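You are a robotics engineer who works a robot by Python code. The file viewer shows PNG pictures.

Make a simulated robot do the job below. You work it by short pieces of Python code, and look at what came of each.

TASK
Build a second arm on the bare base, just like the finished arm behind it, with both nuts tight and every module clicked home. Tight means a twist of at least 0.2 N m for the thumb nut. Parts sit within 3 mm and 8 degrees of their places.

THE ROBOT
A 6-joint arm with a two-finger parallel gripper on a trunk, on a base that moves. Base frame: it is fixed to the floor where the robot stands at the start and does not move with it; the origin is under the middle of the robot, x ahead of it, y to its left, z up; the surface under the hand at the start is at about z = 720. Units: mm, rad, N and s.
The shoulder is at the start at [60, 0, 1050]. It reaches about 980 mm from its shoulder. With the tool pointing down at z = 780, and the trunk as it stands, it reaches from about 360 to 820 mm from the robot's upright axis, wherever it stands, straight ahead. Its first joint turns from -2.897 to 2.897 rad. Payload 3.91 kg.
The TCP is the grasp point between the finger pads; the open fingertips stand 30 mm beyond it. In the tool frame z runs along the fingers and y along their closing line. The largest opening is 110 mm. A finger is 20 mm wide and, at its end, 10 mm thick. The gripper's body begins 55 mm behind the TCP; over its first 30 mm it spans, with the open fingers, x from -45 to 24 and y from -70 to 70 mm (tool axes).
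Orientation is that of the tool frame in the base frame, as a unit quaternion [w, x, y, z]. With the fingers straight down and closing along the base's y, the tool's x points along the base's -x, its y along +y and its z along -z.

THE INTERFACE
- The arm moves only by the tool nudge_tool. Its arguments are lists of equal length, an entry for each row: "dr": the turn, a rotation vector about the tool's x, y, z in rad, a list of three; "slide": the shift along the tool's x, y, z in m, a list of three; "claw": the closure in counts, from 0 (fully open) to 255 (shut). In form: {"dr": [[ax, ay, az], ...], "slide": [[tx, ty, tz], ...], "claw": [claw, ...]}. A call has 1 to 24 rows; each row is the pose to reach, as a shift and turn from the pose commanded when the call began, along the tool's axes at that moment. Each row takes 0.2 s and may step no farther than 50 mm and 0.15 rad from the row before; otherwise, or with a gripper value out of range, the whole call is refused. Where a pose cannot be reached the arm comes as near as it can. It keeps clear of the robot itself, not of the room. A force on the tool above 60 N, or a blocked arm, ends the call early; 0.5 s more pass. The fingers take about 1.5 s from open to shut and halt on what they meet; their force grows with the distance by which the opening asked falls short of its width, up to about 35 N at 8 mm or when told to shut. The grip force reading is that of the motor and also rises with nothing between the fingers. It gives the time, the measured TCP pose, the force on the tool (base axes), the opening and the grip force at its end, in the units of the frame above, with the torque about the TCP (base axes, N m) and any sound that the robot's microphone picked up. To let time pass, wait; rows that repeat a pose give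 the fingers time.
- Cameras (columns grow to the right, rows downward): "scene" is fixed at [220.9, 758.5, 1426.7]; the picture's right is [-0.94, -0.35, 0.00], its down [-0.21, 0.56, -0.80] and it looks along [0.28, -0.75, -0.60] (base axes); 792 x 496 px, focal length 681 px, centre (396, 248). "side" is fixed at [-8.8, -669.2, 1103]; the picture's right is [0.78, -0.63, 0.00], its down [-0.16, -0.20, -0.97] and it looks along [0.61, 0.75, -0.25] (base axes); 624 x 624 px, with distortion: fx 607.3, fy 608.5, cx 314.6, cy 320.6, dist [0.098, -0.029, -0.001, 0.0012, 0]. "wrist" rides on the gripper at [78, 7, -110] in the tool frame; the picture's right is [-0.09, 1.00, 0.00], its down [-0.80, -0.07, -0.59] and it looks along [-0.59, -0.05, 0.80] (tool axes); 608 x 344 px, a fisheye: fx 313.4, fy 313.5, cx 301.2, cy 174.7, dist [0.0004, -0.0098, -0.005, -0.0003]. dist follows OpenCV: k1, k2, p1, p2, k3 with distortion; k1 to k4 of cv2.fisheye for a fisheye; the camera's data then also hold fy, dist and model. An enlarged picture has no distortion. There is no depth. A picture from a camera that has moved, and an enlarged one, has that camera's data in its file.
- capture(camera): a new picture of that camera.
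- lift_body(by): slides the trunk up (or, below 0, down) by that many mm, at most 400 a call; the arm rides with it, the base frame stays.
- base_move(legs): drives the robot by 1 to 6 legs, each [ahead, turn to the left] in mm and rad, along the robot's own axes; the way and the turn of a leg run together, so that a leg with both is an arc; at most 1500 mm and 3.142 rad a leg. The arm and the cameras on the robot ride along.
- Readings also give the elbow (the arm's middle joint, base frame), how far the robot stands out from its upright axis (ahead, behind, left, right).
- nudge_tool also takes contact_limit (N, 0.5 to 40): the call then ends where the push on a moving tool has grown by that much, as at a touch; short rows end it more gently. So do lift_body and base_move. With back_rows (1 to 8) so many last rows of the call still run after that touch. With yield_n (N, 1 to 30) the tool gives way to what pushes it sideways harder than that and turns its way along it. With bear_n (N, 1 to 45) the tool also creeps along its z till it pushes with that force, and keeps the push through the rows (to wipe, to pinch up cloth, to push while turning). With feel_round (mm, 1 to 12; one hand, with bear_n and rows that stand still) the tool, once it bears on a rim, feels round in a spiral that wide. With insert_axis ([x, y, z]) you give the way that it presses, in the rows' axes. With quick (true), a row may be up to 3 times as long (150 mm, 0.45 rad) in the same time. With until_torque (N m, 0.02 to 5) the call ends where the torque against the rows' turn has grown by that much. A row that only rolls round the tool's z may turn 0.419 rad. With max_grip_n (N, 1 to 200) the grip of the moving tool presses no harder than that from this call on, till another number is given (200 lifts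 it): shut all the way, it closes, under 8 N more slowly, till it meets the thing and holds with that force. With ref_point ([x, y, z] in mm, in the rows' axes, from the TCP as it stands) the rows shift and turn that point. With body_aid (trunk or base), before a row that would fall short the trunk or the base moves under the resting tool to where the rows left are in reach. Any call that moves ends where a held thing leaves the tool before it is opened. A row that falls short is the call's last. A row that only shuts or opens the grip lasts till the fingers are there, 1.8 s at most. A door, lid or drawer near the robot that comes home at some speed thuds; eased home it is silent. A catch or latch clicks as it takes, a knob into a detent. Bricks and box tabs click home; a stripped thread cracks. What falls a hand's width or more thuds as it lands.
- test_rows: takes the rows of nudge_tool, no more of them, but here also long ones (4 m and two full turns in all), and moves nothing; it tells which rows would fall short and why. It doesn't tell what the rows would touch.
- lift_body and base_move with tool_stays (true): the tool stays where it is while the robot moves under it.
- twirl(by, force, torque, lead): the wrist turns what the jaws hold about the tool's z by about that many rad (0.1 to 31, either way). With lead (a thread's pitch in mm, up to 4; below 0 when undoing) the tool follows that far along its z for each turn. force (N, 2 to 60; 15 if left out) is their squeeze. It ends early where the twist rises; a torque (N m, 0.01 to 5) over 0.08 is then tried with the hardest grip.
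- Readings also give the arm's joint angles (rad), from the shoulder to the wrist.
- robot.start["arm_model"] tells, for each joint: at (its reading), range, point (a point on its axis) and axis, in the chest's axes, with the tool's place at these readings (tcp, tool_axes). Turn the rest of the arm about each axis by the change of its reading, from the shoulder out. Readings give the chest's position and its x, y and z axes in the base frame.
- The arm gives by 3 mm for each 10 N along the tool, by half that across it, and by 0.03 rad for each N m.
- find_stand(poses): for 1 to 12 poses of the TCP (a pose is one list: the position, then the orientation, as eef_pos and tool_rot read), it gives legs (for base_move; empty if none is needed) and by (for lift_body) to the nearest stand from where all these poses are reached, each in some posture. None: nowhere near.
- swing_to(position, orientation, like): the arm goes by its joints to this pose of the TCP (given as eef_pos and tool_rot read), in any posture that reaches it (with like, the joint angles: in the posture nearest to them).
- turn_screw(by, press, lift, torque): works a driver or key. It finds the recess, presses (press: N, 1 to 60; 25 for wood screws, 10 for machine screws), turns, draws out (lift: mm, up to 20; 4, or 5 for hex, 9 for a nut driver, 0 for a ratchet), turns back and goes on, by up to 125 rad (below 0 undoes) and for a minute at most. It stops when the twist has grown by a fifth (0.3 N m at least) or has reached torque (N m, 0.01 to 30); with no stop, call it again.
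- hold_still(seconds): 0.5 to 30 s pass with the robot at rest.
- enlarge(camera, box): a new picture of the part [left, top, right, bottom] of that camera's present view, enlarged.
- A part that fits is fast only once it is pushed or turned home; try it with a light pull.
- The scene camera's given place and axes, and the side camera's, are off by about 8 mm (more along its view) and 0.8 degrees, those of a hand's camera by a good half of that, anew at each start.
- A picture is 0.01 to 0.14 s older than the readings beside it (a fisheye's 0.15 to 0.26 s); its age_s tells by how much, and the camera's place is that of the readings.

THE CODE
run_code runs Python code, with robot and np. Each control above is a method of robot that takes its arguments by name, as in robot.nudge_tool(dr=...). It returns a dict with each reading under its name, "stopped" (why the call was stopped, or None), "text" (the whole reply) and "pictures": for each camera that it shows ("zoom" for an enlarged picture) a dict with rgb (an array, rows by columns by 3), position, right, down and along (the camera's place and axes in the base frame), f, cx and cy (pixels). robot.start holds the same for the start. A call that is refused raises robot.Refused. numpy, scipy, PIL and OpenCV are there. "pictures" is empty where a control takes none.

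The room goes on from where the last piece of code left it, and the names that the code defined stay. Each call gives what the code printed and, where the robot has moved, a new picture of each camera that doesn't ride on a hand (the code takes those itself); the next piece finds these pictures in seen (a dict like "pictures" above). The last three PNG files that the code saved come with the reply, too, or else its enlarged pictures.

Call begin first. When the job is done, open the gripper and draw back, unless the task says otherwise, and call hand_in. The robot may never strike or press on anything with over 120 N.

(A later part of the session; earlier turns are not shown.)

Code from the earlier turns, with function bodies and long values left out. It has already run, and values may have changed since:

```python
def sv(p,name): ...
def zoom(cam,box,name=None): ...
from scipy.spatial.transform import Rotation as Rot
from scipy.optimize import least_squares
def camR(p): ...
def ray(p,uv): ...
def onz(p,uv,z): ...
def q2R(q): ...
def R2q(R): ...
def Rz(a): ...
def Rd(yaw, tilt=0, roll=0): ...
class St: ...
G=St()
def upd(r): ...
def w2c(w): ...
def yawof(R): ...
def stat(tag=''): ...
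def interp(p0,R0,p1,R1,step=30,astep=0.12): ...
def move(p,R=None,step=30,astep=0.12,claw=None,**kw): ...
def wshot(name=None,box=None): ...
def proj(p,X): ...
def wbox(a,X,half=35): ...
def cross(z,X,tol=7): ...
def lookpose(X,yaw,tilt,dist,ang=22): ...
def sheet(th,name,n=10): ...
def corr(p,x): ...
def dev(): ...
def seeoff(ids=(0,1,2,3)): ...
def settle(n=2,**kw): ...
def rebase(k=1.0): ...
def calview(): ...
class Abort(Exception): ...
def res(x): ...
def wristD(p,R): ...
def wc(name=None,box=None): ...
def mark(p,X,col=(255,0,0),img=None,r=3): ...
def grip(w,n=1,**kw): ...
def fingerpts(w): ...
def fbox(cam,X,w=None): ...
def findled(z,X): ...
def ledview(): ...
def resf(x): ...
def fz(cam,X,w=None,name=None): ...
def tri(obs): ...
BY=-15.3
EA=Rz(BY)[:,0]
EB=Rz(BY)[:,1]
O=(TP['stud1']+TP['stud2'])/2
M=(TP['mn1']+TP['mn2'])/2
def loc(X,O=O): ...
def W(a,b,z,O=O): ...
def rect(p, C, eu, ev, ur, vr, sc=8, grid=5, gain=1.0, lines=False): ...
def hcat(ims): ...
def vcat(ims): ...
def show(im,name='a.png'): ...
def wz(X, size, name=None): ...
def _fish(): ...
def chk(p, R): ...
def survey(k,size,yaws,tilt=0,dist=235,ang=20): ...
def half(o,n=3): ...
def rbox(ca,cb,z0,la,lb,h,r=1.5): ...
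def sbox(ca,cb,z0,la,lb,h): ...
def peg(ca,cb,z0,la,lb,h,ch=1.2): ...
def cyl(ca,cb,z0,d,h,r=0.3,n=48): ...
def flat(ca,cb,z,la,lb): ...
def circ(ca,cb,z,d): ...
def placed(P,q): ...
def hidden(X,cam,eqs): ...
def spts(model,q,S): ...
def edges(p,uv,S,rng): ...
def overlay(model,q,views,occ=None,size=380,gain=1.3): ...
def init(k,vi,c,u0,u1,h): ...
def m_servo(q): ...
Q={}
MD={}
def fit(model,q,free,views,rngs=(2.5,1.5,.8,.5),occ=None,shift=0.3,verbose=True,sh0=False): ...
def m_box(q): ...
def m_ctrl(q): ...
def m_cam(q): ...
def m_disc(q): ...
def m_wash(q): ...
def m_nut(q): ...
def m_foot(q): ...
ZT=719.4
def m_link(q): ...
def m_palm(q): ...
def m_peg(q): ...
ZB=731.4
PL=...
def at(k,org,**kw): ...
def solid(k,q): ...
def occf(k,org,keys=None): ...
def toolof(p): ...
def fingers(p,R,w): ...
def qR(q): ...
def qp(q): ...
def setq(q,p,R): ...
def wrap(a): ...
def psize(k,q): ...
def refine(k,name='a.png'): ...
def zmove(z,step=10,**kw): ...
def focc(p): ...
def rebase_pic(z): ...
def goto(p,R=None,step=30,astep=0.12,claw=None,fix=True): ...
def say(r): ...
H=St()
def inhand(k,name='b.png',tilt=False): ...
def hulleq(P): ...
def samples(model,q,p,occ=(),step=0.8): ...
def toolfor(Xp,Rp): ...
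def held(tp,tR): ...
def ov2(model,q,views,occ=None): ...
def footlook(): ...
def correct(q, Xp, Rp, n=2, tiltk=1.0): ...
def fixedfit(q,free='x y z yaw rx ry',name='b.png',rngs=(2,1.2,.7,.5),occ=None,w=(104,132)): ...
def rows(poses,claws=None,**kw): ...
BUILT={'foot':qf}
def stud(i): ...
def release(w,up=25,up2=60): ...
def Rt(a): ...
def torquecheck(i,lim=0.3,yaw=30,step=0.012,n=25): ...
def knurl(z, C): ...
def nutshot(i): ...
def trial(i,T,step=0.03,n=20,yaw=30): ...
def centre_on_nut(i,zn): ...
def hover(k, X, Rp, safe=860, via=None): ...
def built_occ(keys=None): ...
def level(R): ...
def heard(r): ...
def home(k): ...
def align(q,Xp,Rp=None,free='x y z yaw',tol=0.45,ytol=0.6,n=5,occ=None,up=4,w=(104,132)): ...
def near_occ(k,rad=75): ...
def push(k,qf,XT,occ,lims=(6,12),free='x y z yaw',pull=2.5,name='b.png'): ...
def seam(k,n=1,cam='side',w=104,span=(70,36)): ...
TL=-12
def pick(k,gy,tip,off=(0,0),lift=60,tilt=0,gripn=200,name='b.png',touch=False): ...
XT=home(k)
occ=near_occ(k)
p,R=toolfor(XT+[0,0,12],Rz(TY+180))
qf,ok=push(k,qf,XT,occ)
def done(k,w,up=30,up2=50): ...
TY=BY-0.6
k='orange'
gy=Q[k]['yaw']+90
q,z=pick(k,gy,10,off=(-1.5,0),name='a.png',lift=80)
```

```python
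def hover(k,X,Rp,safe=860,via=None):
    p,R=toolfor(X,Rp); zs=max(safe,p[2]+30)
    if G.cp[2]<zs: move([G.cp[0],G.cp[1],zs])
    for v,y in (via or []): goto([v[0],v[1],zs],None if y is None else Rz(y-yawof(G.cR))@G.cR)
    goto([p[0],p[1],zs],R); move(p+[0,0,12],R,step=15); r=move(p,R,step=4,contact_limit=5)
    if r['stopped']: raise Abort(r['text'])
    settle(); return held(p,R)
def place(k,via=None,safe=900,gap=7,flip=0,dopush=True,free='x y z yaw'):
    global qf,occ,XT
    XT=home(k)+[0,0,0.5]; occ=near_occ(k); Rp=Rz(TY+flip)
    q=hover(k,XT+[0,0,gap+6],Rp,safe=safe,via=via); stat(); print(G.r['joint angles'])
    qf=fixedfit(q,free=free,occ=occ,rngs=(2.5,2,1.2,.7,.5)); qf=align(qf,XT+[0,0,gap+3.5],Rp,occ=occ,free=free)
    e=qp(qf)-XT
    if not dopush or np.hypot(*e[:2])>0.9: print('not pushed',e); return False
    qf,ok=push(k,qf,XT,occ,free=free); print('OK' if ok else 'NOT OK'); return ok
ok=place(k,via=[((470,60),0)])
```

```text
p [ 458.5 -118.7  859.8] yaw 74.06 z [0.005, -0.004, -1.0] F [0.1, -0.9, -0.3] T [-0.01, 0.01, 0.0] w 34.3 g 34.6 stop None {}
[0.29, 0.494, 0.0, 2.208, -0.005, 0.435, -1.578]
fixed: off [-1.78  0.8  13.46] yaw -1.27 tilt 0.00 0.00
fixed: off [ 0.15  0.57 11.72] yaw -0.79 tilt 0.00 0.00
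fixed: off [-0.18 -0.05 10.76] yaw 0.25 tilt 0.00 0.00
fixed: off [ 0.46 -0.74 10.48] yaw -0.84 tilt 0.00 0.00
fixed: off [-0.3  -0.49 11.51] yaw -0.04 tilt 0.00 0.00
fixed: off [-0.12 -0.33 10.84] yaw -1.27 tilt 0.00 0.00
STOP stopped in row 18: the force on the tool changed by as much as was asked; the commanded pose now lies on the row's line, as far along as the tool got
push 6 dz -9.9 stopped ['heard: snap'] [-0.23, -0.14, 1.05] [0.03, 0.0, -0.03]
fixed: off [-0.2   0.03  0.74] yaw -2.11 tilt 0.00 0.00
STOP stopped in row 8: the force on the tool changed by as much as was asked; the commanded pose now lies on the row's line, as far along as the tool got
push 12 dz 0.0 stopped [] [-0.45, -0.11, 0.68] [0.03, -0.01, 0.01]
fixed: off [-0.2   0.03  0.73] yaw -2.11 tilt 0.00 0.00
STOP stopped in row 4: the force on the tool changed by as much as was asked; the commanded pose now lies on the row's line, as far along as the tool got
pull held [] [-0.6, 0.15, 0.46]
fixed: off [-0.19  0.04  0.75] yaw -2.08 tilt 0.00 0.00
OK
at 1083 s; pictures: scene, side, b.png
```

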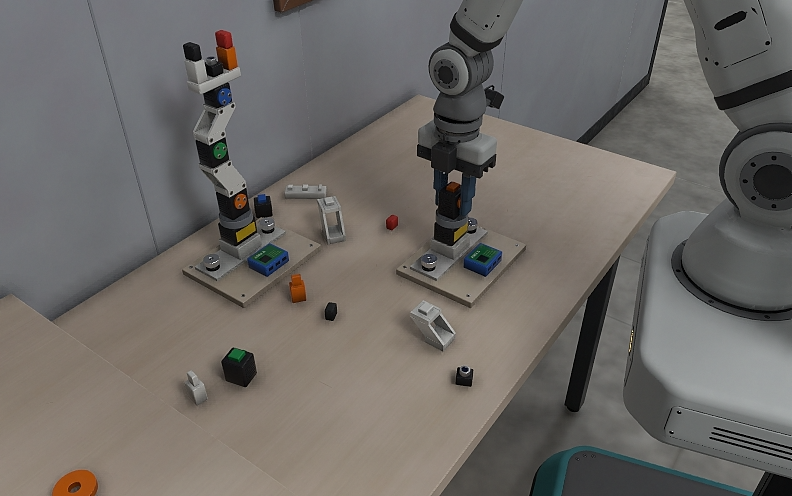

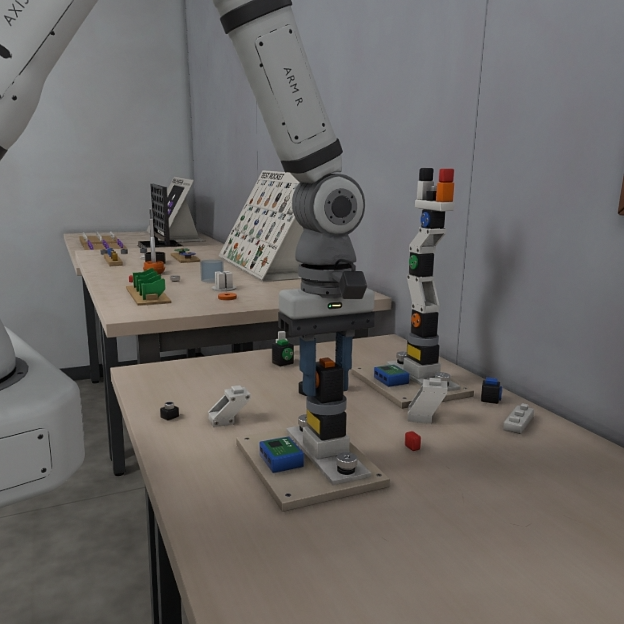

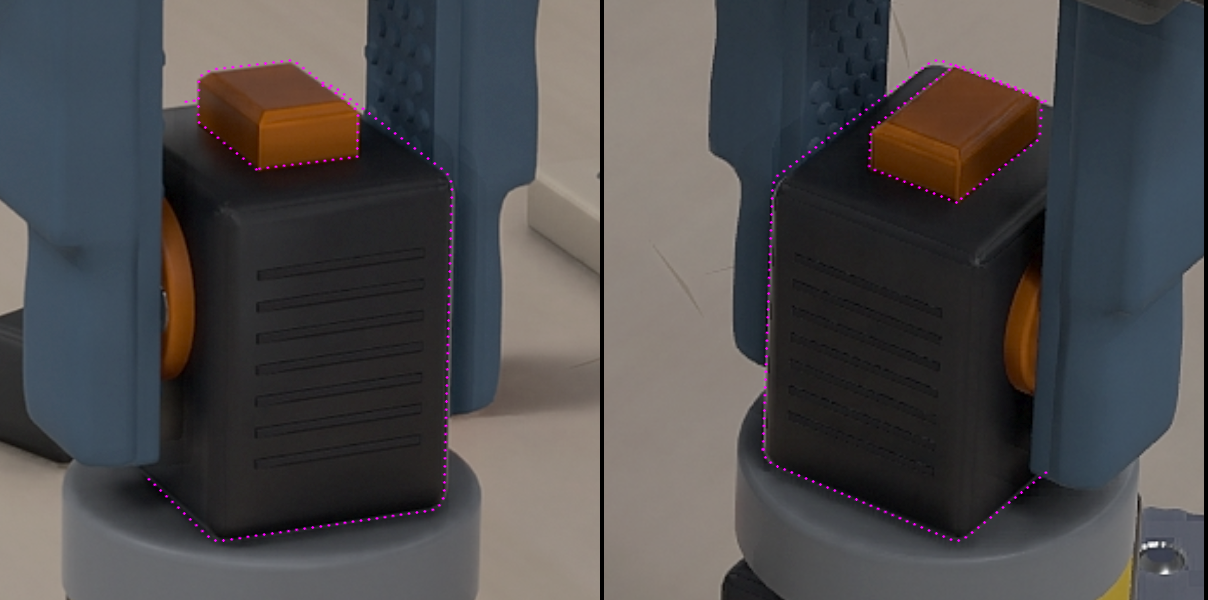

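```python
done(k,47,up=45,up2=20)
def pegcheck(k,name='b.png'):
    q=at(k,O); q.update(zip('xyz',home(k)+[0,0,.6])); q['yaw']=BUILT[k]['yaw']; c,sz=psize(k,q); z=wz(c,sz)
    q2=fit(MD[k],q,['x','y','yaw'],[z],rngs=(2,1.2,.7,.5),occ=focc,shift=.002,verbose=False); print('wrist:',k,'d',(qp(q2)-qp(q))[:2],'yaw-BY %.2f'%(wrap(2*(q2['yaw']-BY))/2))
    if name: show(overlay(MD[k],q2,[z],focc,size=500),name)
pegcheck(k)
k='llink'; gy=Q[k]['yaw']+90
goto([560,-110,930],Rd(gy),claw=w2c(46)); e=Rz(Q[k]['yaw'])@[0,5,0]; goto(qp(Q[k])+e+[0,0,200]); print(chk(qp(Q[k])+e+[0,0,40],Rd(gy))); goto(qp(Q[k])+e+[0,0,115])
H.k='orange'; BUILT['orange']=fixedfit(BUILT['orange'],'x y z yaw',occ=occ,name=None)
q,z=pick(k,gy,7,off=(0,5),name='a.png',lift=90)
```

```text
wrist: orange d [0.55 0.25] yaw-BY -0.46
34.457371839147356
fixed: off [-0.16  0.11  0.79] yaw -0.56 tilt 0.00 0.00
llink refined [ 663.58 -101.8   719.4 ] d [-1.6   1.34] yaw -139.96 d -0.04
llink refined [ 663.58 -102.5   719.4 ] d [-1.6   0.64] yaw -140.16 d -0.24
lateral fix [ 0.09 -0.27 -0.  ]
llink refined [ 664.51 -102.04  719.4 ] d [-0.66  1.1 ] yaw -140.21 d -0.29
part in tool [ 4.68  0.67 38.18]
clock: 1102.2 | eef_pos: [667.0, -107.7, 757.8] | force: [-0.3, 0.2, 0.8] | mean force: [0.31, -0.18, 0.05] | wrist_torque: [-0.01, 0.02, -0.01] | width: 31.4 | grip_force: 35.6
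clock: 1105.6 | eef_pos: [666.7, -109.0, 847.3] | force: [-0.8, 0.4, 0.3] | mean force: [0.01, 0.07, -0.23] | wrist_torque: [0.0, -0.01, 0.02] | width: 31.4 | grip_force: 34.8
in hand [ 4.37 -0.14 38.18] moved [ 0.08 -0.33] dyaw 0.17 tilt -0.23 0.05
at 1106 s; pictures: scene, side, b.png, a.png
```

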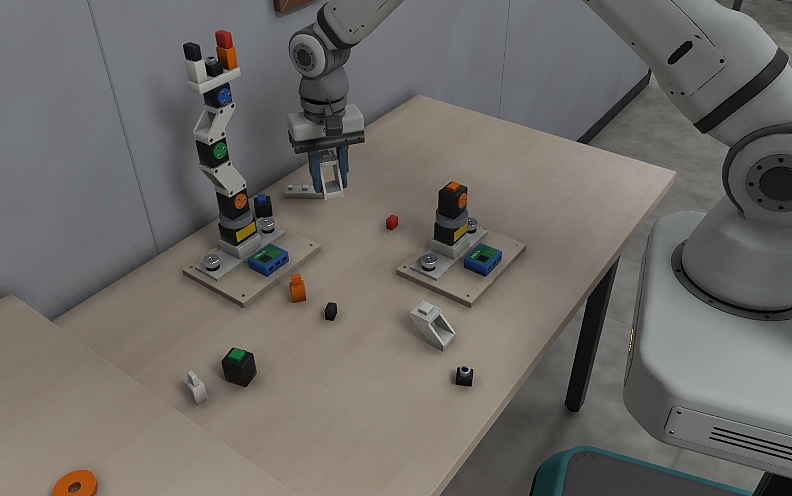

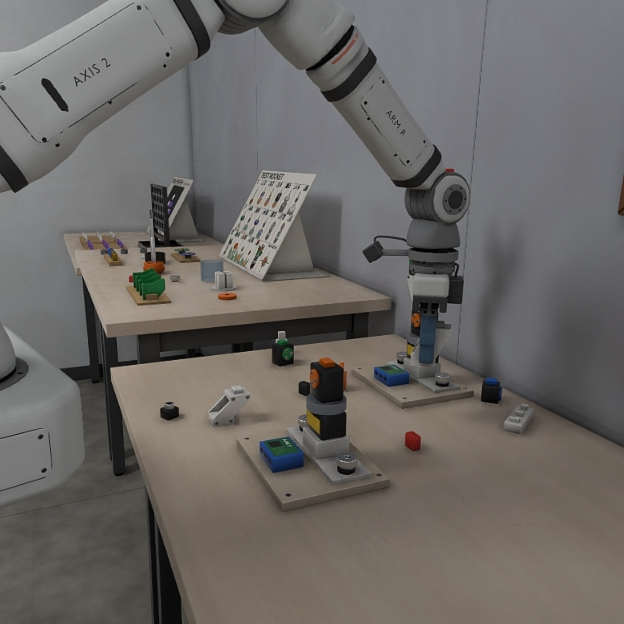

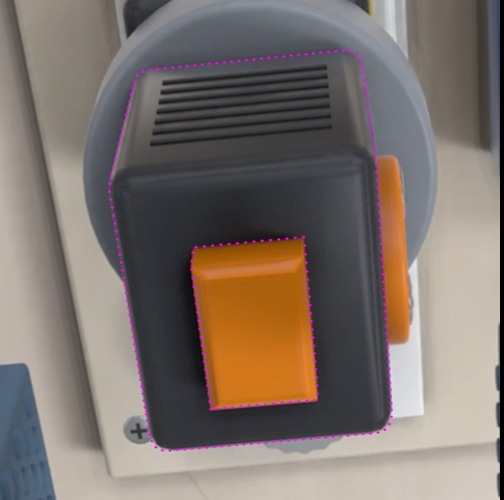

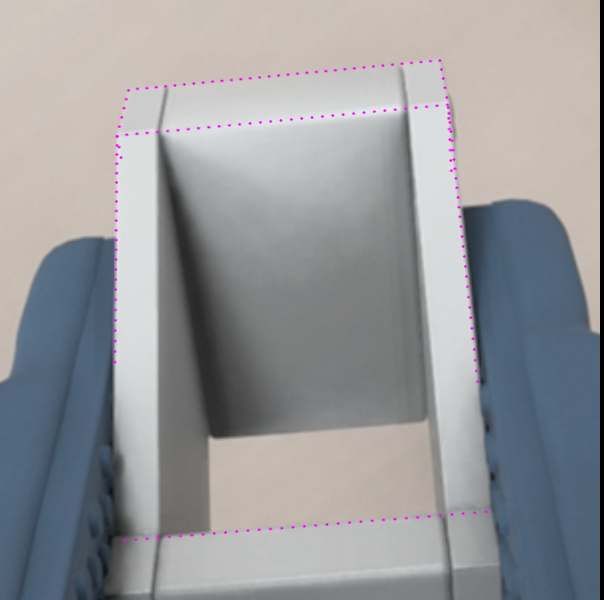

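```python
def place(k,via=None,safe=900,gap=7,flip=0,dopush=True,free='x y z'):
    global qf,occ,XT
    XT=home(k)+[0,0,0.7]; occ=near_occ(k); Rp=Rz(TY+flip)
    q=hover(k,XT+[0,0,gap+6],Rp,safe=safe,via=via); stat(); print(G.r['joint angles']); q['yaw']=held(G.p,G.R)['yaw']
    qf=fixedfit(q,free=free,occ=occ,rngs=(2.5,2,1.2,.7,.5)); qf=align(qf,XT+[0,0,gap+3.5],Rp,occ=occ,free=free)
    e=qp(qf)-XT; print('yaw by the tool %.2f'%wrap(held(G.p,G.R)['yaw']-TY-flip))
    if not dopush or np.hypot(*e[:2])>0.9: print('not pushed',e); return False
    qf,ok=push(k,qf,XT,occ,free=free); print('OK' if ok else 'NOT OK'); return ok
move([600,-110,900])
ok=place(k,via=[((540,-115),10)],safe=940)
```

```text
p [ 461.5 -113.9  904.5] yaw 74.06 z [-0.001, 0.002, -1.0] F [0.2, 0.2, 0.0] T [0.0, 0.01, -0.01] w 31.4 g 34.6 stop None {}
[0.276, 0.4, 0.0, 2.183, -0.002, 0.562, -1.567]
fixed: off [-0.69  1.91 15.54] yaw -0.58 tilt 0.00 0.00
fixed: off [ 0.07 -0.55 10.96] yaw -0.60 tilt 0.00 0.00
fixed: off [-0.16  0.44 11.39] yaw -0.60 tilt 0.00 0.00
fixed: off [-0.41 -0.35 10.69] yaw -0.60 tilt 0.00 0.00
yaw by the tool 0.02
STOP stopped in row 17: the force on the tool changed by as much as was asked; the commanded pose now lies on the row's line, as far along as the tool got
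push 6 dz -6.8 stopped ['heard: snap'] [-0.68, 0.05, 0.84] [-0.07, -0.02, -0.01]
fixed: off [-0.01 -0.04  0.81] yaw -0.60 tilt 0.00 0.00
STOP stopped in row 8: the force on the tool changed by as much as was asked; the commanded pose now lies on the row's line, as far along as the tool got
push 12 dz 0.0 stopped [] [-0.37, 0.29, 0.59] [-0.01, -0.02, -0.03]
fixed: off [-0.02 -0.02  0.8 ] yaw -0.60 tilt 0.00 0.00
STOP stopped in row 4: the force on the tool changed by as much as was asked; the commanded pose now lies on the row's line, as far along as the tool got
pull held [] [-0.22, 0.24, 0.57]
fixed: off [ 0.02 -0.04  0.81] yaw -0.60 tilt 0.00 0.00
OK
at 1132 s; pictures: scene, side, b.png
```

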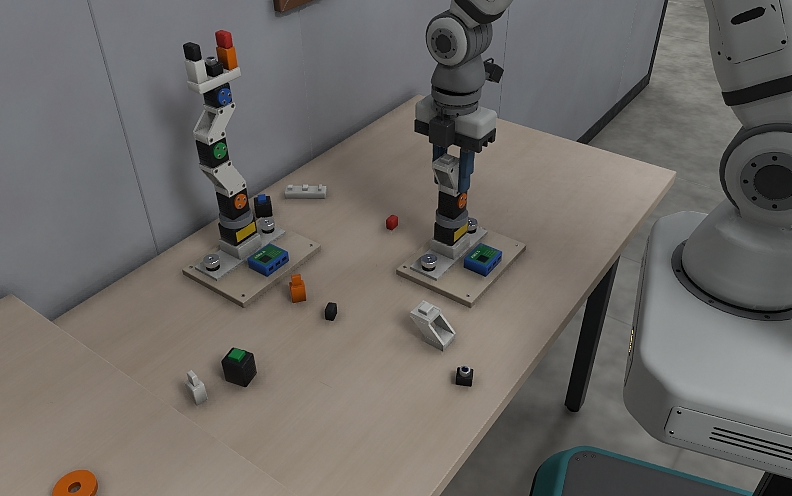

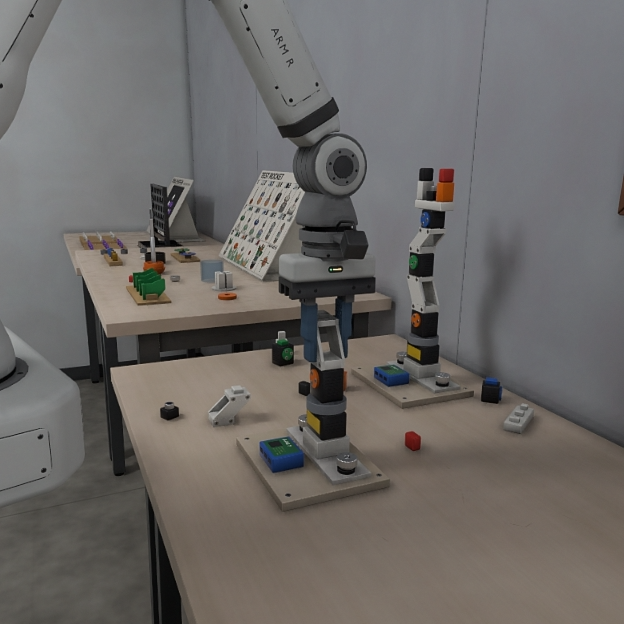

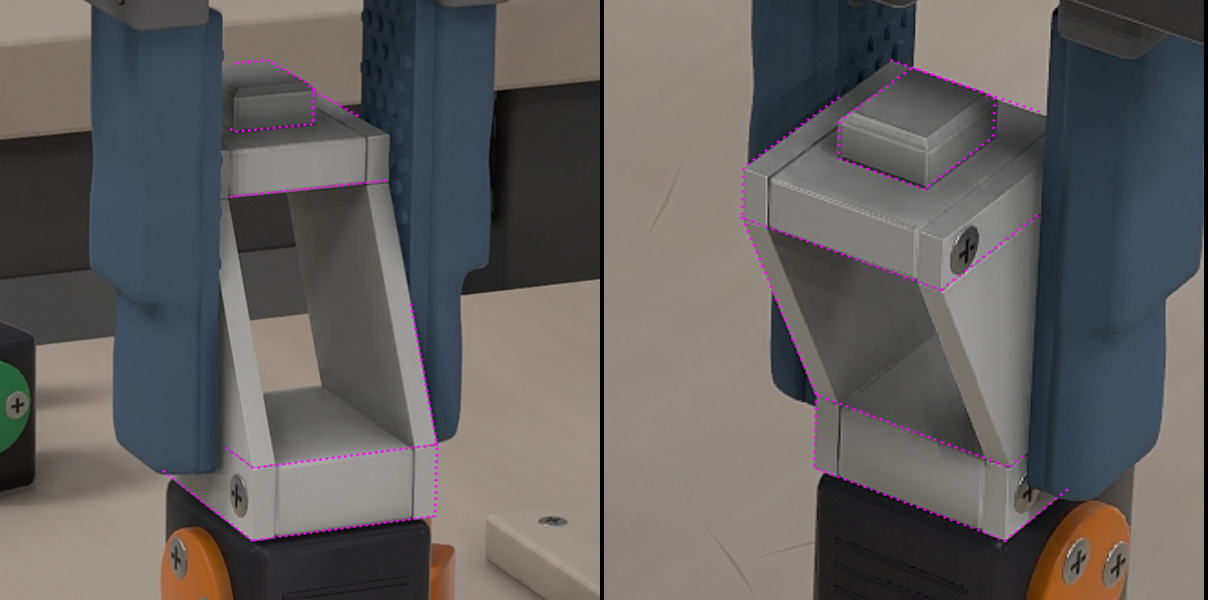

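```python
done(k,44,up=66,up2=20)
AM=robot.start['arm_model']
def fk(j):
    pts=[np.array(p,float) for p in AM['point']]+[np.array(AM['tcp'],float)]; ax=[np.array(a,float) for a in AM['axis']]; R=np.array(AM['tool_axes'],float).T
    for i in range(7):
        if not ax[i].any(): continue
        Ri=Rot.from_rotvec(ax[i]/np.linalg.norm(ax[i])*(j[i]-AM['at'][i])).as_matrix()
        for m in range(i+1,8): pts[m]=pts[i]+Ri@(pts[m]-pts[i])
        for m in range(i+1,7): ax[m]=Ri@ax[m]
        R=Ri@R
    return np.array(pts)+G.r['chest position'],R
def ik(p,R,j0):
    idx=[0,1,3,4,5,6]; j0=np.array(j0,float)
    def f(x):
        j=j0.copy(); j[idx]=x; P,Rk=fk(j); return np.r_[P[7]-p,Rot.from_matrix(Rk@R.T).as_rotvec()*300,(x-j0[idx])*.3]
    s=least_squares(f,j0[idx],method='lm',max_nfev=200); j=j0.copy(); j[idx]=s.x; return j,np.linalg.norm(s.fun[:6])
def spheres(p,R,j,w):
    P,_=fk(j); S=[]
    for a,b,r in((1,3,62),(3,4,62),(4,5,52)):
        S+=[np.r_[P[a]+(P[b]-P[a])*t,r] for t in np.linspace(0,1,12)]
    L=[(0,0,-205,66),(0,0,-160,50),(0,0,-125,46),(-40,0,-85,26),(95,8,-128,28),(60,5,-135,14)]+[(x,y,z,16) for x in(-12,12) for y in(-56,-28,0,28,56) for z in(-68,-92)]
    L+=[(0,s*(w/2+7),z,12) for s in(-1,1) for z in(20,0,-20,-40)]
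    if G.r['grip_force']>5: L+=[(0,0,25,28)]
    return np.array(S+[np.r_[p+R@np.array(l[:3],float),l[3]] for l in L])
def boxdist(S,org,boxes):
    l=np.c_[(S[:,:3]-org)@EA,(S[:,:3]-org)@EB,S[:,2]]; return min((np.linalg.norm(np.maximum(np.maximum(np.array(lo)-l,l-np.array(hi)),0),axis=1)-S[:,3]).min() for lo,hi in boxes)
def tboxes(keys):
    out=[]
    for k in keys:
        A=np.vstack(MD[k](Q[k]))+np.array(PL[k])+[0,0,ZB]; out.append((A.min(0)-[3,0,0],A.max(0)))
    return out
MBOX=tboxes(PL)
def clear(path,keys=None,w=50,j=None):
    j=np.array(G.r['joint angles']) if j is None else j; TB=tboxes(keys or BUILT); d1=d2=1e9; emax=0; J=[]
    for p,R in path:
        j,e=ik(p,R,j); S=spheres(p,R,j,w); d1=min(d1,boxdist(S,O,TB)); d2=min(d2,boxdist(S,M,MBOX)); emax=max(emax,e); J.append(j)
    J=np.array(J); return dict(tower=round(d1),model=round(d2),err=round(emax,1),j4=(J[:,3].min().round(2),J[:,3].max().round(2)),j6=J[:,5].min().round(2),j5=abs(J[:,4]).max().round(2),j7=(J[:,6].min().round(2),J[:,6].max().round(2)))
print(fk(G.r['joint angles'])[0][[3,7]],G.r['elbow'],G.p)
order=['foot','ctrl','nut1','nut2','yellow','disc','orange','llink','green','slink','blue','palm','cam','wfinger','ofinger','btip','rtip']
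for kk,gy,tl in(('green',-1,0),('slink',-17,0),('blue',33,-12),('blue',33,-18),('blue',-57,0),('palm',19,0),('cam',10,12),('wfinger',65,0),('ofinger',-54,0),('ofinger',36,0),('btip',7,0),('rtip',-13,0)):
    R=Rd(gy,tl); X=qp(Q[kk])+[0,0,5]-30*R[:,2]; az=np.arctan2(X[1],X[0]-60); j0=np.array([-az,.9,0,1.5,0,.7,az-np.radians(gy)])
    print(kk,gy,tl,clear([(X,R),(X+[0,0,60],R)],order[:order.index(kk)],j=j0))
```

```text
[[ 195.31  -39.   1426.65]
 [ 464.44 -117.54  977.51]] [195.2, -38.6, 1424.1] [ 462.5 -116.2  976.9]
green -1 0 {'tower': 252, 'model': 140, 'err': np.float64(0.0), 'j4': (np.float64(1.4), np.float64(1.42)), 'j6': np.float64(0.7), 'j5': np.float64(0.0), 'j7': (np.float64(0.4), np.float64(0.4))}
slink -17 0 {'tower': 70, 'model': 237, 'err': np.float64(0.0), 'j4': (np.float64(2.33), np.float64(2.36)), 'j6': np.float64(0.09), 'j5': np.float64(0.0), 'j7': (np.float64(0.5), np.float64(0.5))}
blue 33 -12 {'tower': 44, 'model': 5, 'err': np.float64(0.0), 'j4': (np.float64(0.84), np.float64(0.89)), 'j6': np.float64(0.86), 'j5': np.float64(0.19), 'j7': (np.float64(-0.9), np.float64(-0.89))}
blue 33 -18 {'tower': 55, 'model': 5, 'err': np.float64(0.0), 'j4': (np.float64(0.96), np.float64(1.0)), 'j6': np.float64(0.74), 'j5': np.float64(0.34), 'j7': (np.float64(-1.04), np.float64(-1.01))}
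blue -57 0 {'tower': -12, 'model': -7, 'err': np.float64(0.0), 'j4': (np.float64(0.43), np.float64(0.52)), 'j6': np.float64(1.23), 'j5': np.float64(0.0), 'j7': (np.float64(0.83), np.float64(0.83))}
palm 19 0 {'tower': 7, 'model': 73, 'err': np.float64(0.0), 'j4': (np.float64(0.76), np.float64(0.8)), 'j6': np.float64(1.06), 'j5': np.float64(0.0), 'j7': (np.float64(-0.61), np.float64(-0.61))}
cam 10 12 {'tower': 124, 'model': 283, 'err': np.float64(0.0), 'j4': (np.float64(2.28), np.float64(2.31)), 'j6': np.float64(0.32), 'j5': np.float64(0.14), 'j7': (np.float64(0.07), np.float64(0.12))}
wfinger 65 0 {'tower': 200, 'model': 166, 'err': np.float64(0.0), 'j4': (np.float64(1.14), np.float64(1.17)), 'j6': np.float64(0.85), 'j5': np.float64(0.0), 'j7': (np.float64(-0.71), np.float64(-0.71))}
ofinger -54 0 {'tower': 103, 'model': 36, 'err': np.float64(0.0), 'j4': (np.float64(1.57), np.float64(1.6)), 'j6': np.float64(0.6), 'j5': np.float64(0.0), 'j7': (np.float64(1.05), np.float64(1.05))}
ofinger 36 0 {'tower': 101, 'model': 24, 'err': np.float64(0.0), 'j4': (np.float64(1.57), np.float64(1.6)), 'j6': np.float64(0.6), 'j5': np.float64(0.0), 'j7': (np.float64(-0.52), np.float64(-0.52))}
btip 7 0 {'tower': 102, 'model': 102, 'err': np.float64(0.0), 'j4': (np.float64(1.81), np.float64(1.83)), 'j6': np.float64(0.45), 'j5': np.float64(0.0), 'j7': (np.float64(0.03), np.float64(0.03))}
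rtip -13 0 {'tower': -12, 'model': 133, 'err': np.float64(0.0), 'j4': (np.float64(1.75), np.float64(1.78)), 'j6': np.float64(0.49), 'j5': np.float64(0.0), 'j7': (np.float64(-0.08), np.float64(-0.08))}
at 1137 s; pictures: scene, side
```

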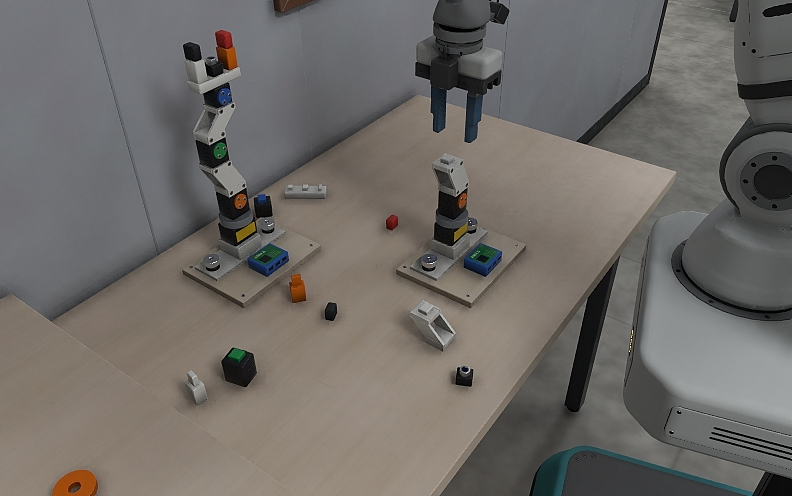

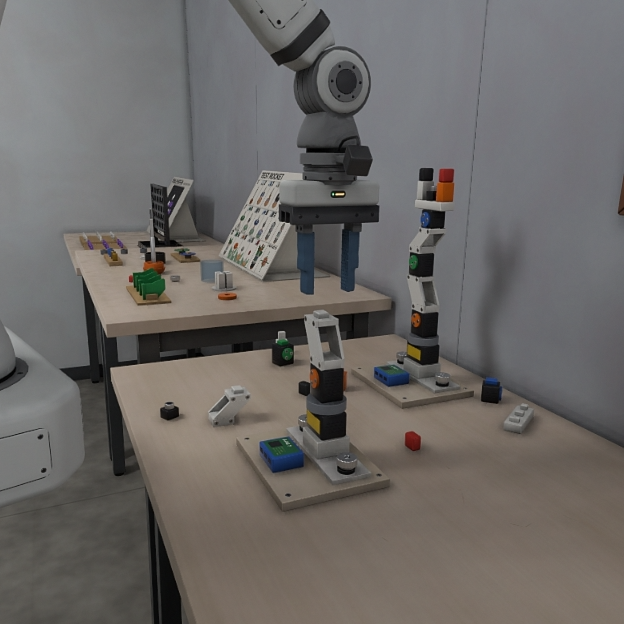

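```python
def tboxes(keys):
    out=[]
    for k in keys:
        for P in MD[k](Q[k]):
            A=P+np.array(PL[k])+[0,0,ZB]; out.append((A.min(0)-[3*(k in('orange','green','blue')),0,0],A.max(0)))
    return out+[((-90,-87,ZT),(45,87,ZB))]
MBOX=tboxes(PL)
def sgo(p,R=None,mn=15,claw=None,**kw):
    R=G.cR.copy() if R is None else R; p=np.array(p,float)
    c=clear(interp(G.cp,G.cR,p,R,25,.15),w=max(G.r['width'],110*(1-(claw if claw is not None else 255)/255)))
    if min(c['tower'],c['model'])<mn or c['err']>2 or c['j4'][1]>2.54 or max(map(abs,c['j7']))>2.95: raise Abort('unsafe %s %s'%(p,c))
    return goto(p,R,claw=claw,**kw)
def putdown(k,xy,yaw,w,tilt=0,zs=870):
    Rp=Rz(yaw); p,R=toolfor([xy[0],xy[1],ZT],Rp); sgo([p[0],p[1],zs],R); sgo(p+[0,0,8],R)
    r=move(p-[0,0,4],R,step=0.8,contact_limit=2.5); print('set down',G.p[2]-p[2],r['stopped'] is not None,heard(r))
    if not r['stopped']: raise Abort('no table')
    settle(); grip(w); move(G.cp-G.cR[:,2]*45,step=6); settle()
    Q[k].update(x=xy[0],y=xy[1],z=ZT,yaw=yaw); Q[k].pop('_sh',None); q,z=refine(k,'b.png'); Q[k].update(x=q['x'],y=q['y'],yaw=q['yaw']); move([G.cp[0],G.cp[1],zs])
k='rtip'; gy=Q[k]['yaw']+90
sgo([610,-160,990],Rd(gy),claw=w2c(34)); sgo([600,-165,880]); sgo([Q[k]['x'],Q[k]['y'],805],mn=8)
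q,z=pick(k,gy,4,name='a.png',lift=60,gripn=20)
sgo([610,-160,880]); sgo([600,-40,900],mn=10); 
putdown(k,(535,135),-80,34)
```

```text
Traceback (most recent call last):
  File "code72", line 21, in <module>
    sgo([610,-160,990],Rd(gy),claw=w2c(34)); sgo([600,-165,880]); sgo([Q[k]['x'],Q[k]['y'],805],mn=8)
                                                                  ~~~^^^^^^^^^^^^^^^^^^^^^^^^^^^^^^^^
  File "code72", line 12, in sgo
    if min(c['tower'],c['model'])<mn or c['err']>2 or c['j4'][1]>2.54 or max(map(abs,c['j7']))>2.95: raise Abort('unsafe %s %s'%(p,c))
                                                                                                     ^^^^^^^^^^^^^^^^^^^^^^^^^^^^^^^^^
Abort: unsafe [ 580.41 -164.4   805.  ] {'tower': 1, 'model': 119, 'err': np.float64(0.0), 'j4': (np.float64(1.73), np.float64(1.77)), 'j6': np.float64(0.57), 'j5': np.float64(0.0), 'j7': (np.float64(-0.08), np.float64(-0.07))}
at 1143 s; pictures: scene, side
```

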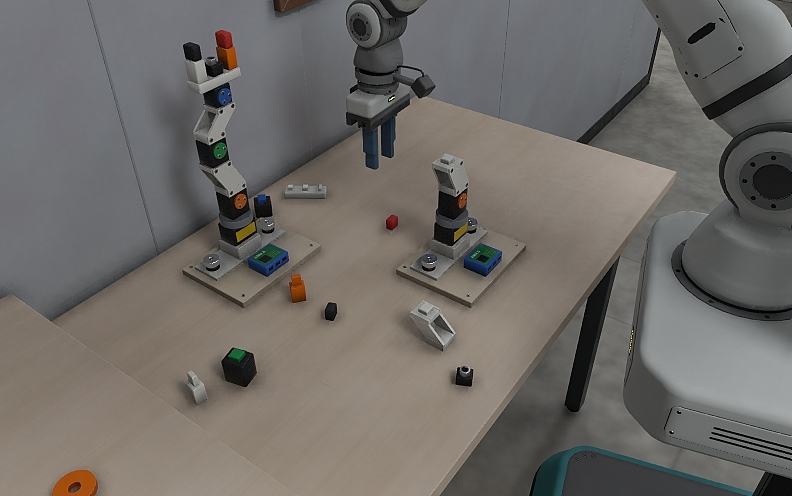

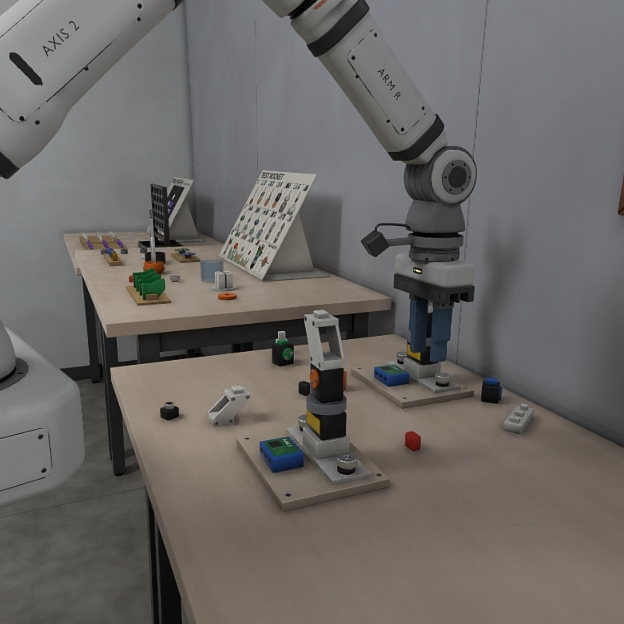

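```python
gy=Q[k]['yaw']+180
sgo([600,-165,880],Rd(gy),claw=w2c(28)); sgo([Q[k]['x'],Q[k]['y'],805],mn=15)
print(clear([(np.array([Q[k]['x'],Q[k]['y'],753]),Rd(gy))],w=28))
q,z=pick(k,gy,4,name='a.png',lift=60,gripn=20)
sgo([610,-160,880]); sgo([600,0,880]); 
putdown(k,(535,135),-85,28)
```

```text
{'tower': 30, 'model': 119, 'err': np.float64(0.0), 'j4': (np.float64(1.75), np.float64(1.75)), 'j6': np.float64(0.49), 'j5': np.float64(0.0), 'j7': (np.float64(-1.65), np.float64(-1.65))}
rtip refined [ 582.21 -162.82  719.4 ] d [1.81 1.58] yaw -102.45 d 0.51
rtip refined [ 581.67 -162.93  719.4 ] d [1.27 1.47] yaw -103.04 d -0.08
lateral fix [-0.46 -0.15 -0.  ]
rtip refined [ 581.36 -163.47  719.4 ] d [0.96 0.93] yaw -102.64 d 0.32
part in tool [ 0.45 -0.41 33.5 ]
clock: 1155.2 | eef_pos: [581.6, -164.8, 753.3] | force: [-0.4, 0.3, -0.6] | mean force: [-0.15, -0.13, -0.3] | wrist_torque: [-0.05, 0.01, -0.03] | width: 13.4 | grip_force: 19.9
clock: 1158.3 | eef_pos: [582.6, -165.6, 814.0] | force: [-0.6, -0.1, 0.2] | mean force: [-0.09, 0.04, 0.06] | wrist_torque: [0.01, 0.0, 0.01] | width: 13.4 | grip_force: 19.9
in hand [ 0.13  0.07 33.5 ] moved [0.   0.33] dyaw 0.62 tilt -0.17 0.24
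STOP stopped in row 12: the force on the tool changed by as much as was asked; the commanded pose now lies on the row's line, as far along as the tool got
set down -0.7992179989628312 True []
rtip refined [537.21 134.61 719.4 ] d [ 2.21 -0.39] yaw -85.06 d -0.06
at 1175 s; pictures: scene, side, a.png, b.png
```

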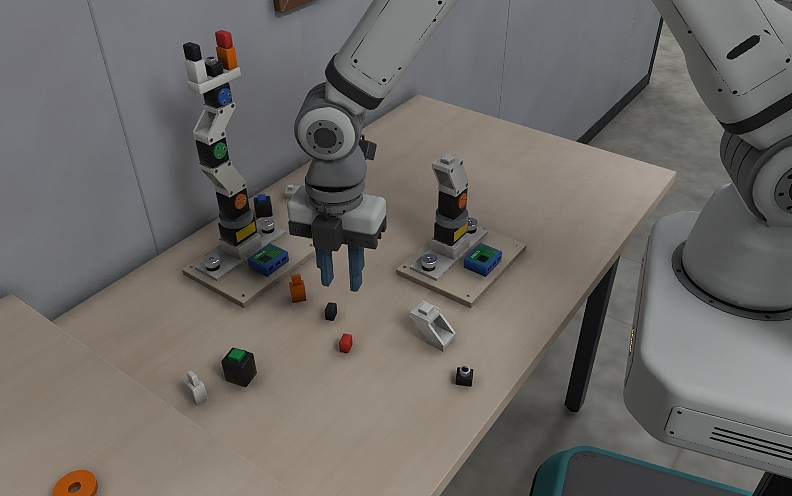

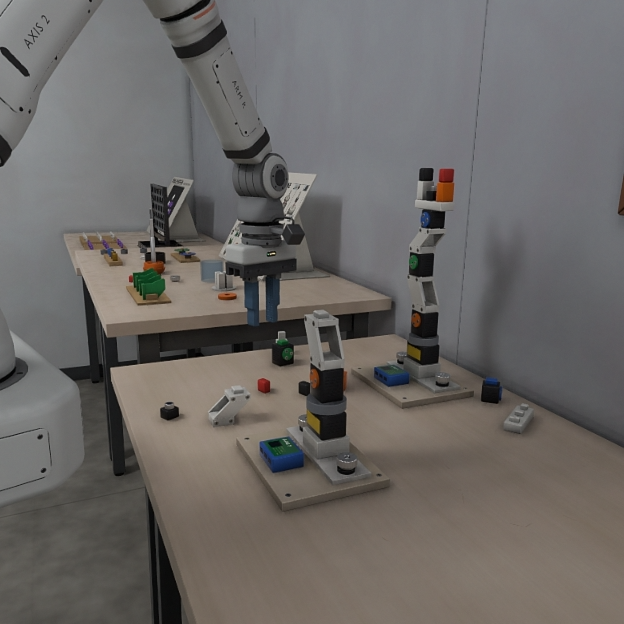

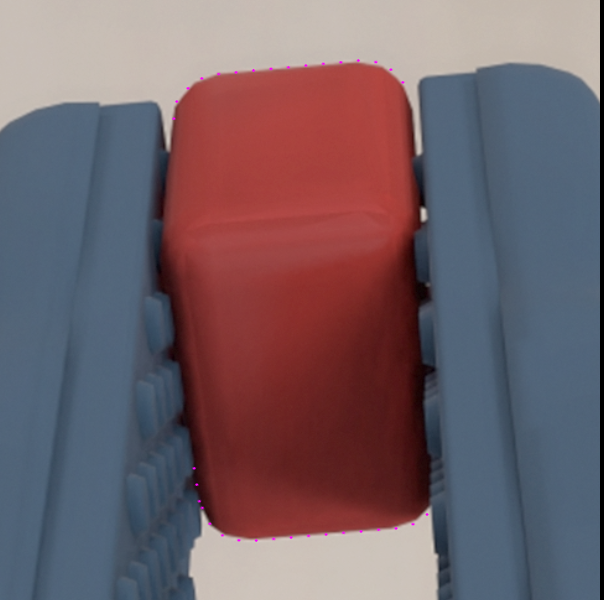

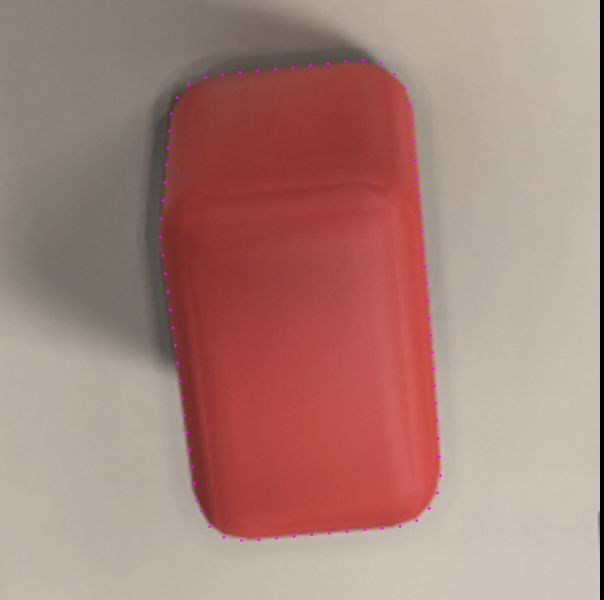

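```python
k='palm'; gy=Q[k]['yaw']-90; Q[k]['h']=13.2
sgo([600,0,900],Rd(60),claw=w2c(40)); sgo([620,-190,900],Rd(gy+20)); sgo([740,-210,860],Rd(gy)); sgo([Q[k]['x'],Q[k]['y'],805])
q,z=pick(k,gy,3,name='a.png',lift=60,gripn=25)
sgo([700,-215,850]); sgo([630,-190,900],Rd(45)); sgo([610,0,900],Rd(45))
putdown(k,(475,240),110,40)
```

```text
palm refined [ 770.76 -204.94  719.4 ] d [0.39 0.17] yaw 108.97 d -0.01
palm refined [ 771.17 -204.17  719.4 ] d [0.8  0.94] yaw 108.88 d -0.10
lateral fix [-0.07  0.36  0.  ]
palm refined [ 770.78 -205.22  719.4 ] d [ 0.41 -0.11] yaw 109.02 d 0.04
part in tool [-0.18 -0.06 34.09]
clock: 1190.7 | eef_pos: [770.8, -203.9, 754.1] | force: [0.3, 0.5, -0.5] | mean force: [0.3, 0.15, -0.4] | wrist_torque: [-0.01, 0.0, -0.03] | width: 25.8 | grip_force: 20.9
clock: 1193.7 | eef_pos: [769.9, -206.4, 811.3] | force: [-0.2, -0.2, 0.0] | mean force: [0.09, -0.02, -0.37] | wrist_torque: [0.01, -0.03, 0.01] | width: 25.8 | grip_force: 20.8
in hand [-0.2  -0.05 34.09] moved [ 0.03 -0.04] dyaw 0.02 tilt -0.48 -0.06
STOP stopped in row 12: the force on the tool changed by as much as was asked; the commanded pose now lies on the row's line, as far along as the tool got
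set down -0.8911872232052929 True []
palm refined [474.19 240.68 719.4 ] d [-0.81  0.68] yaw 110.19 d 0.19
at 1212 s; pictures: scene, side, a.png, b.png
```

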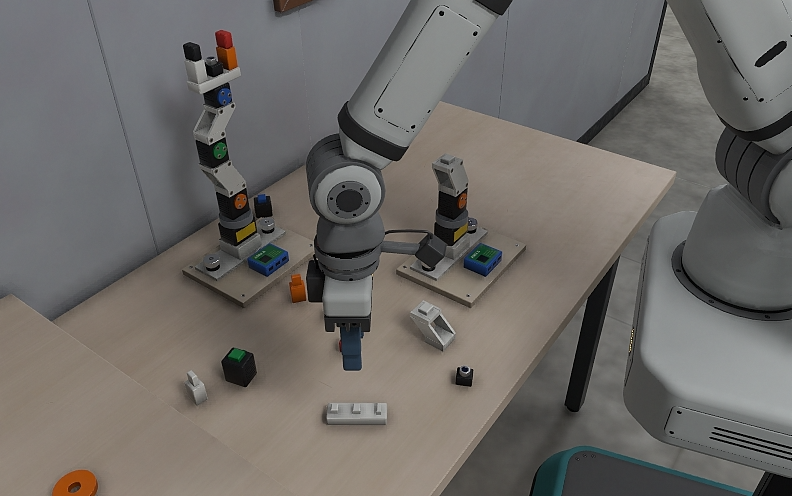

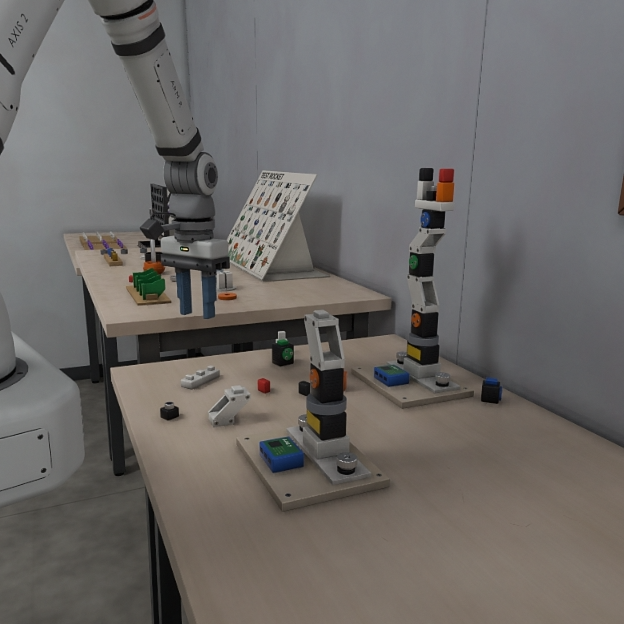

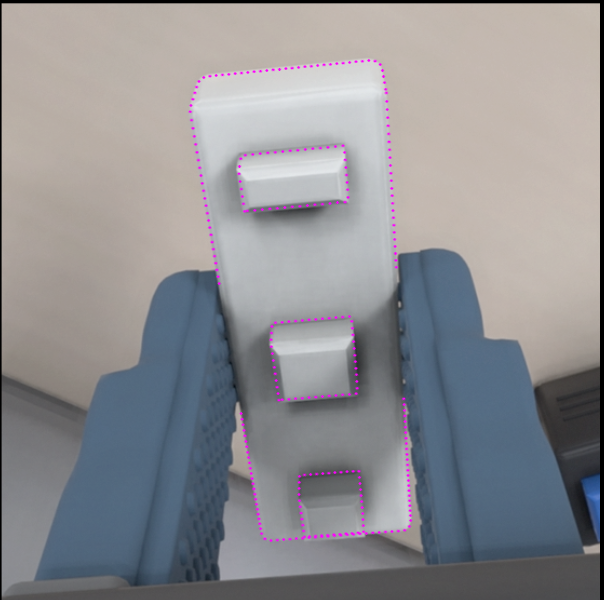

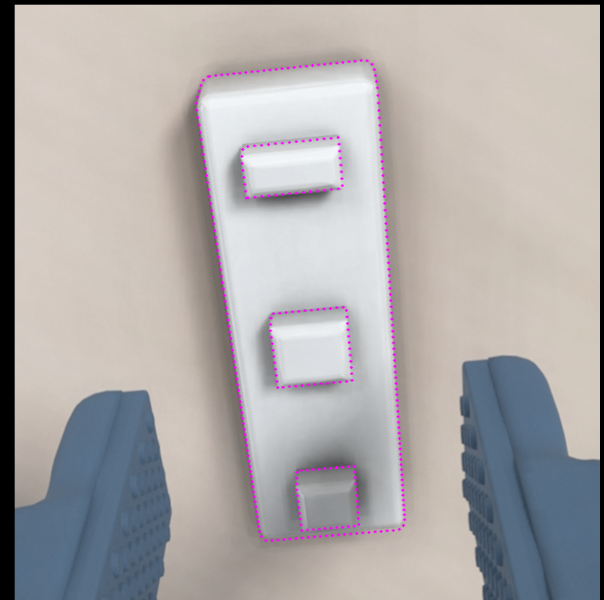

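```python
k='blue'; gy=Q[k]['yaw']-90; TL=-12; R=Rd(gy,TL)
X=qp(Q[k])+Rz(Q[k]['yaw'])@[-1.5,0,15]-30*R[:,2]; top=X-R[:,2]*45
print(clear([(top,R),(X,R),(X+[0,0,50],R)],w=41,j=np.array([.2,1.2,0,.9,0,.8,-.8])))
sgo([610,0,900],Rd(45),claw=w2c(41)); sgo([640,-190,900],Rd(45)); sgo(top+[-45,-35,30],R); sgo(top,R); print(G.r['joint angles'])
q,z=refine(k,'a.png'); show(hcat([fz('side',qp(q)+[0,0,40],130)['rgb'],wz(qp(q),130)['rgb']]),'b.png')
```

```text
{'tower': 134, 'model': 3, 'err': np.float64(0.0), 'j4': (np.float64(0.84), np.float64(0.92)), 'j6': np.float64(0.88), 'j5': np.float64(0.19), 'j7': (np.float64(-0.91), np.float64(-0.9))}
[0.22, 1.185, 0.0, 0.92, 0.195, 0.895, -0.918]
blue refined [ 815.28 -123.46  719.4 ] d [1.19 0.35] yaw 123.10 d -0.34
at 1222 s; pictures: scene, side, a.png, b.png
```

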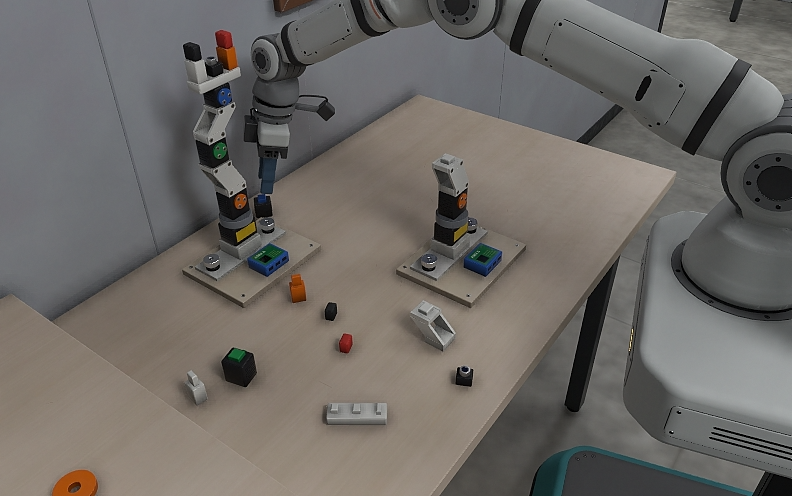

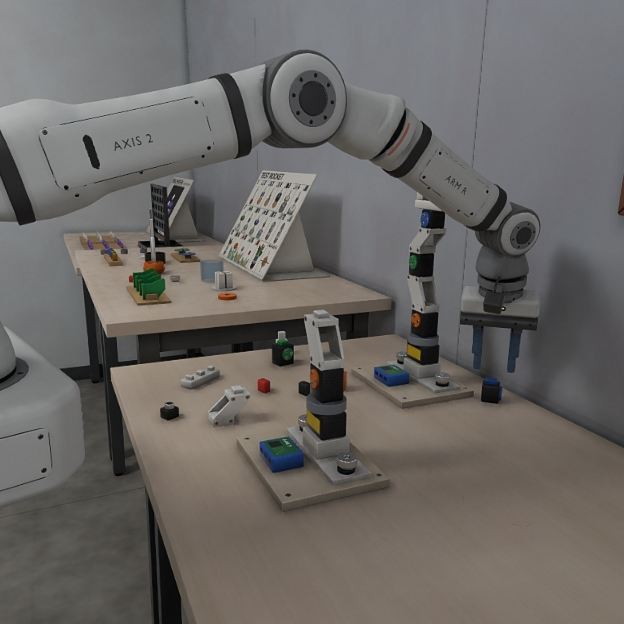

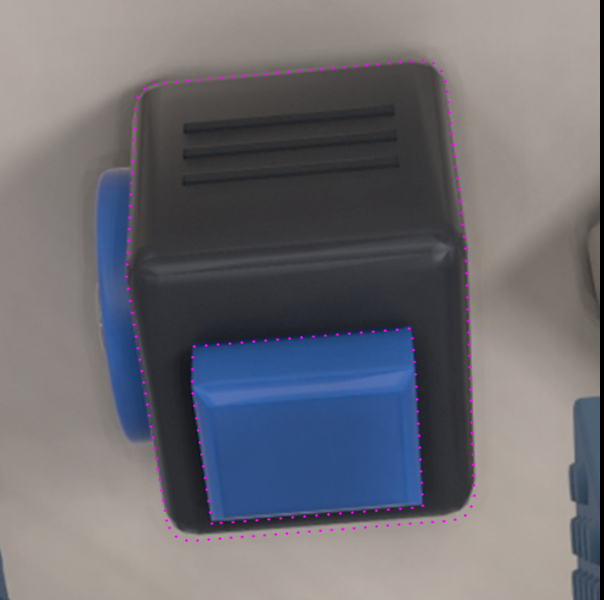

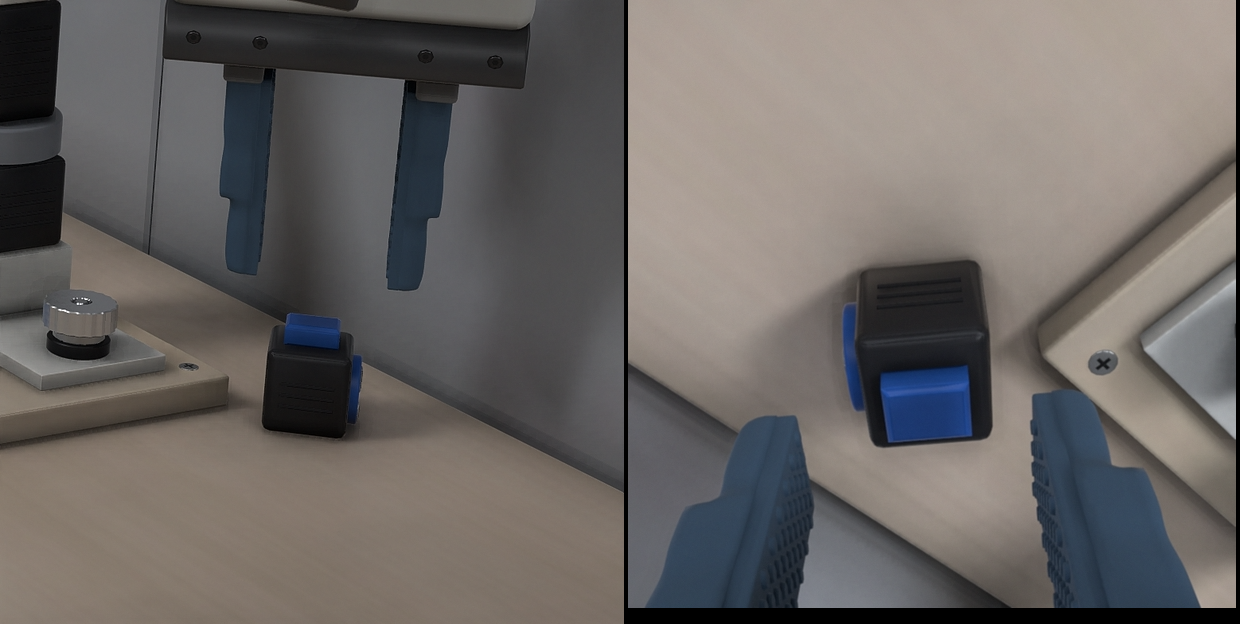

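```python
Q[k]['lb']=28.6
q,z=pick(k,gy,16.5,off=(-1.5,0),tilt=TL,name='a.png',lift=45)
sgo(G.cp+[-50,-45,35]); sgo([640,-190,900]); sgo([610,0,900]); 
putdown(k,(570,215),100,44)
```

```text
blue refined [ 815.04 -123.65  719.4 ] d [0.95 0.16] yaw 123.16 d -0.29
blue refined [ 815.19 -124.51  719.4 ] d [ 1.09 -0.7 ] yaw 123.33 d -0.12
lateral fix [-0.13 -0.32 -0.06]
blue refined [ 813.29 -122.49  719.4 ] d [-0.8   1.33] yaw 123.37 d -0.07
part in tool [ 3.38  1.25 45.7 ]
clock: 1227.7 | eef_pos: [809.3, -129.5, 766.3] | force: [0.3, -0.5, -0.2] | mean force: [-0.27, -0.41, -0.04] | wrist_torque: [-0.02, 0.02, 0.0] | width: 29.7 | grip_force: 34.6
clock: 1230.8 | eef_pos: [809.7, -128.3, 809.9] | force: [0.4, 0.3, 0.6] | mean force: [-0.01, -0.08, -0.27] | wrist_torque: [0.0, 0.01, 0.03] | width: 29.7 | grip_force: 35.5
in hand [ 3.86  1.57 45.6 ] moved [-0.46 -0.21] dyaw -0.20 tilt -0.19 0.11
STOP stopped in row 12: the force on the tool changed by as much as was asked; the commanded pose now lies on the row's line, as far along as the tool got
set down -0.604612454558719 True []
blue refined [568.97 215.62 719.4 ] d [-1.03  0.62] yaw 100.22 d 0.22
at 1249 s; pictures: scene, side, a.png, b.png
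```

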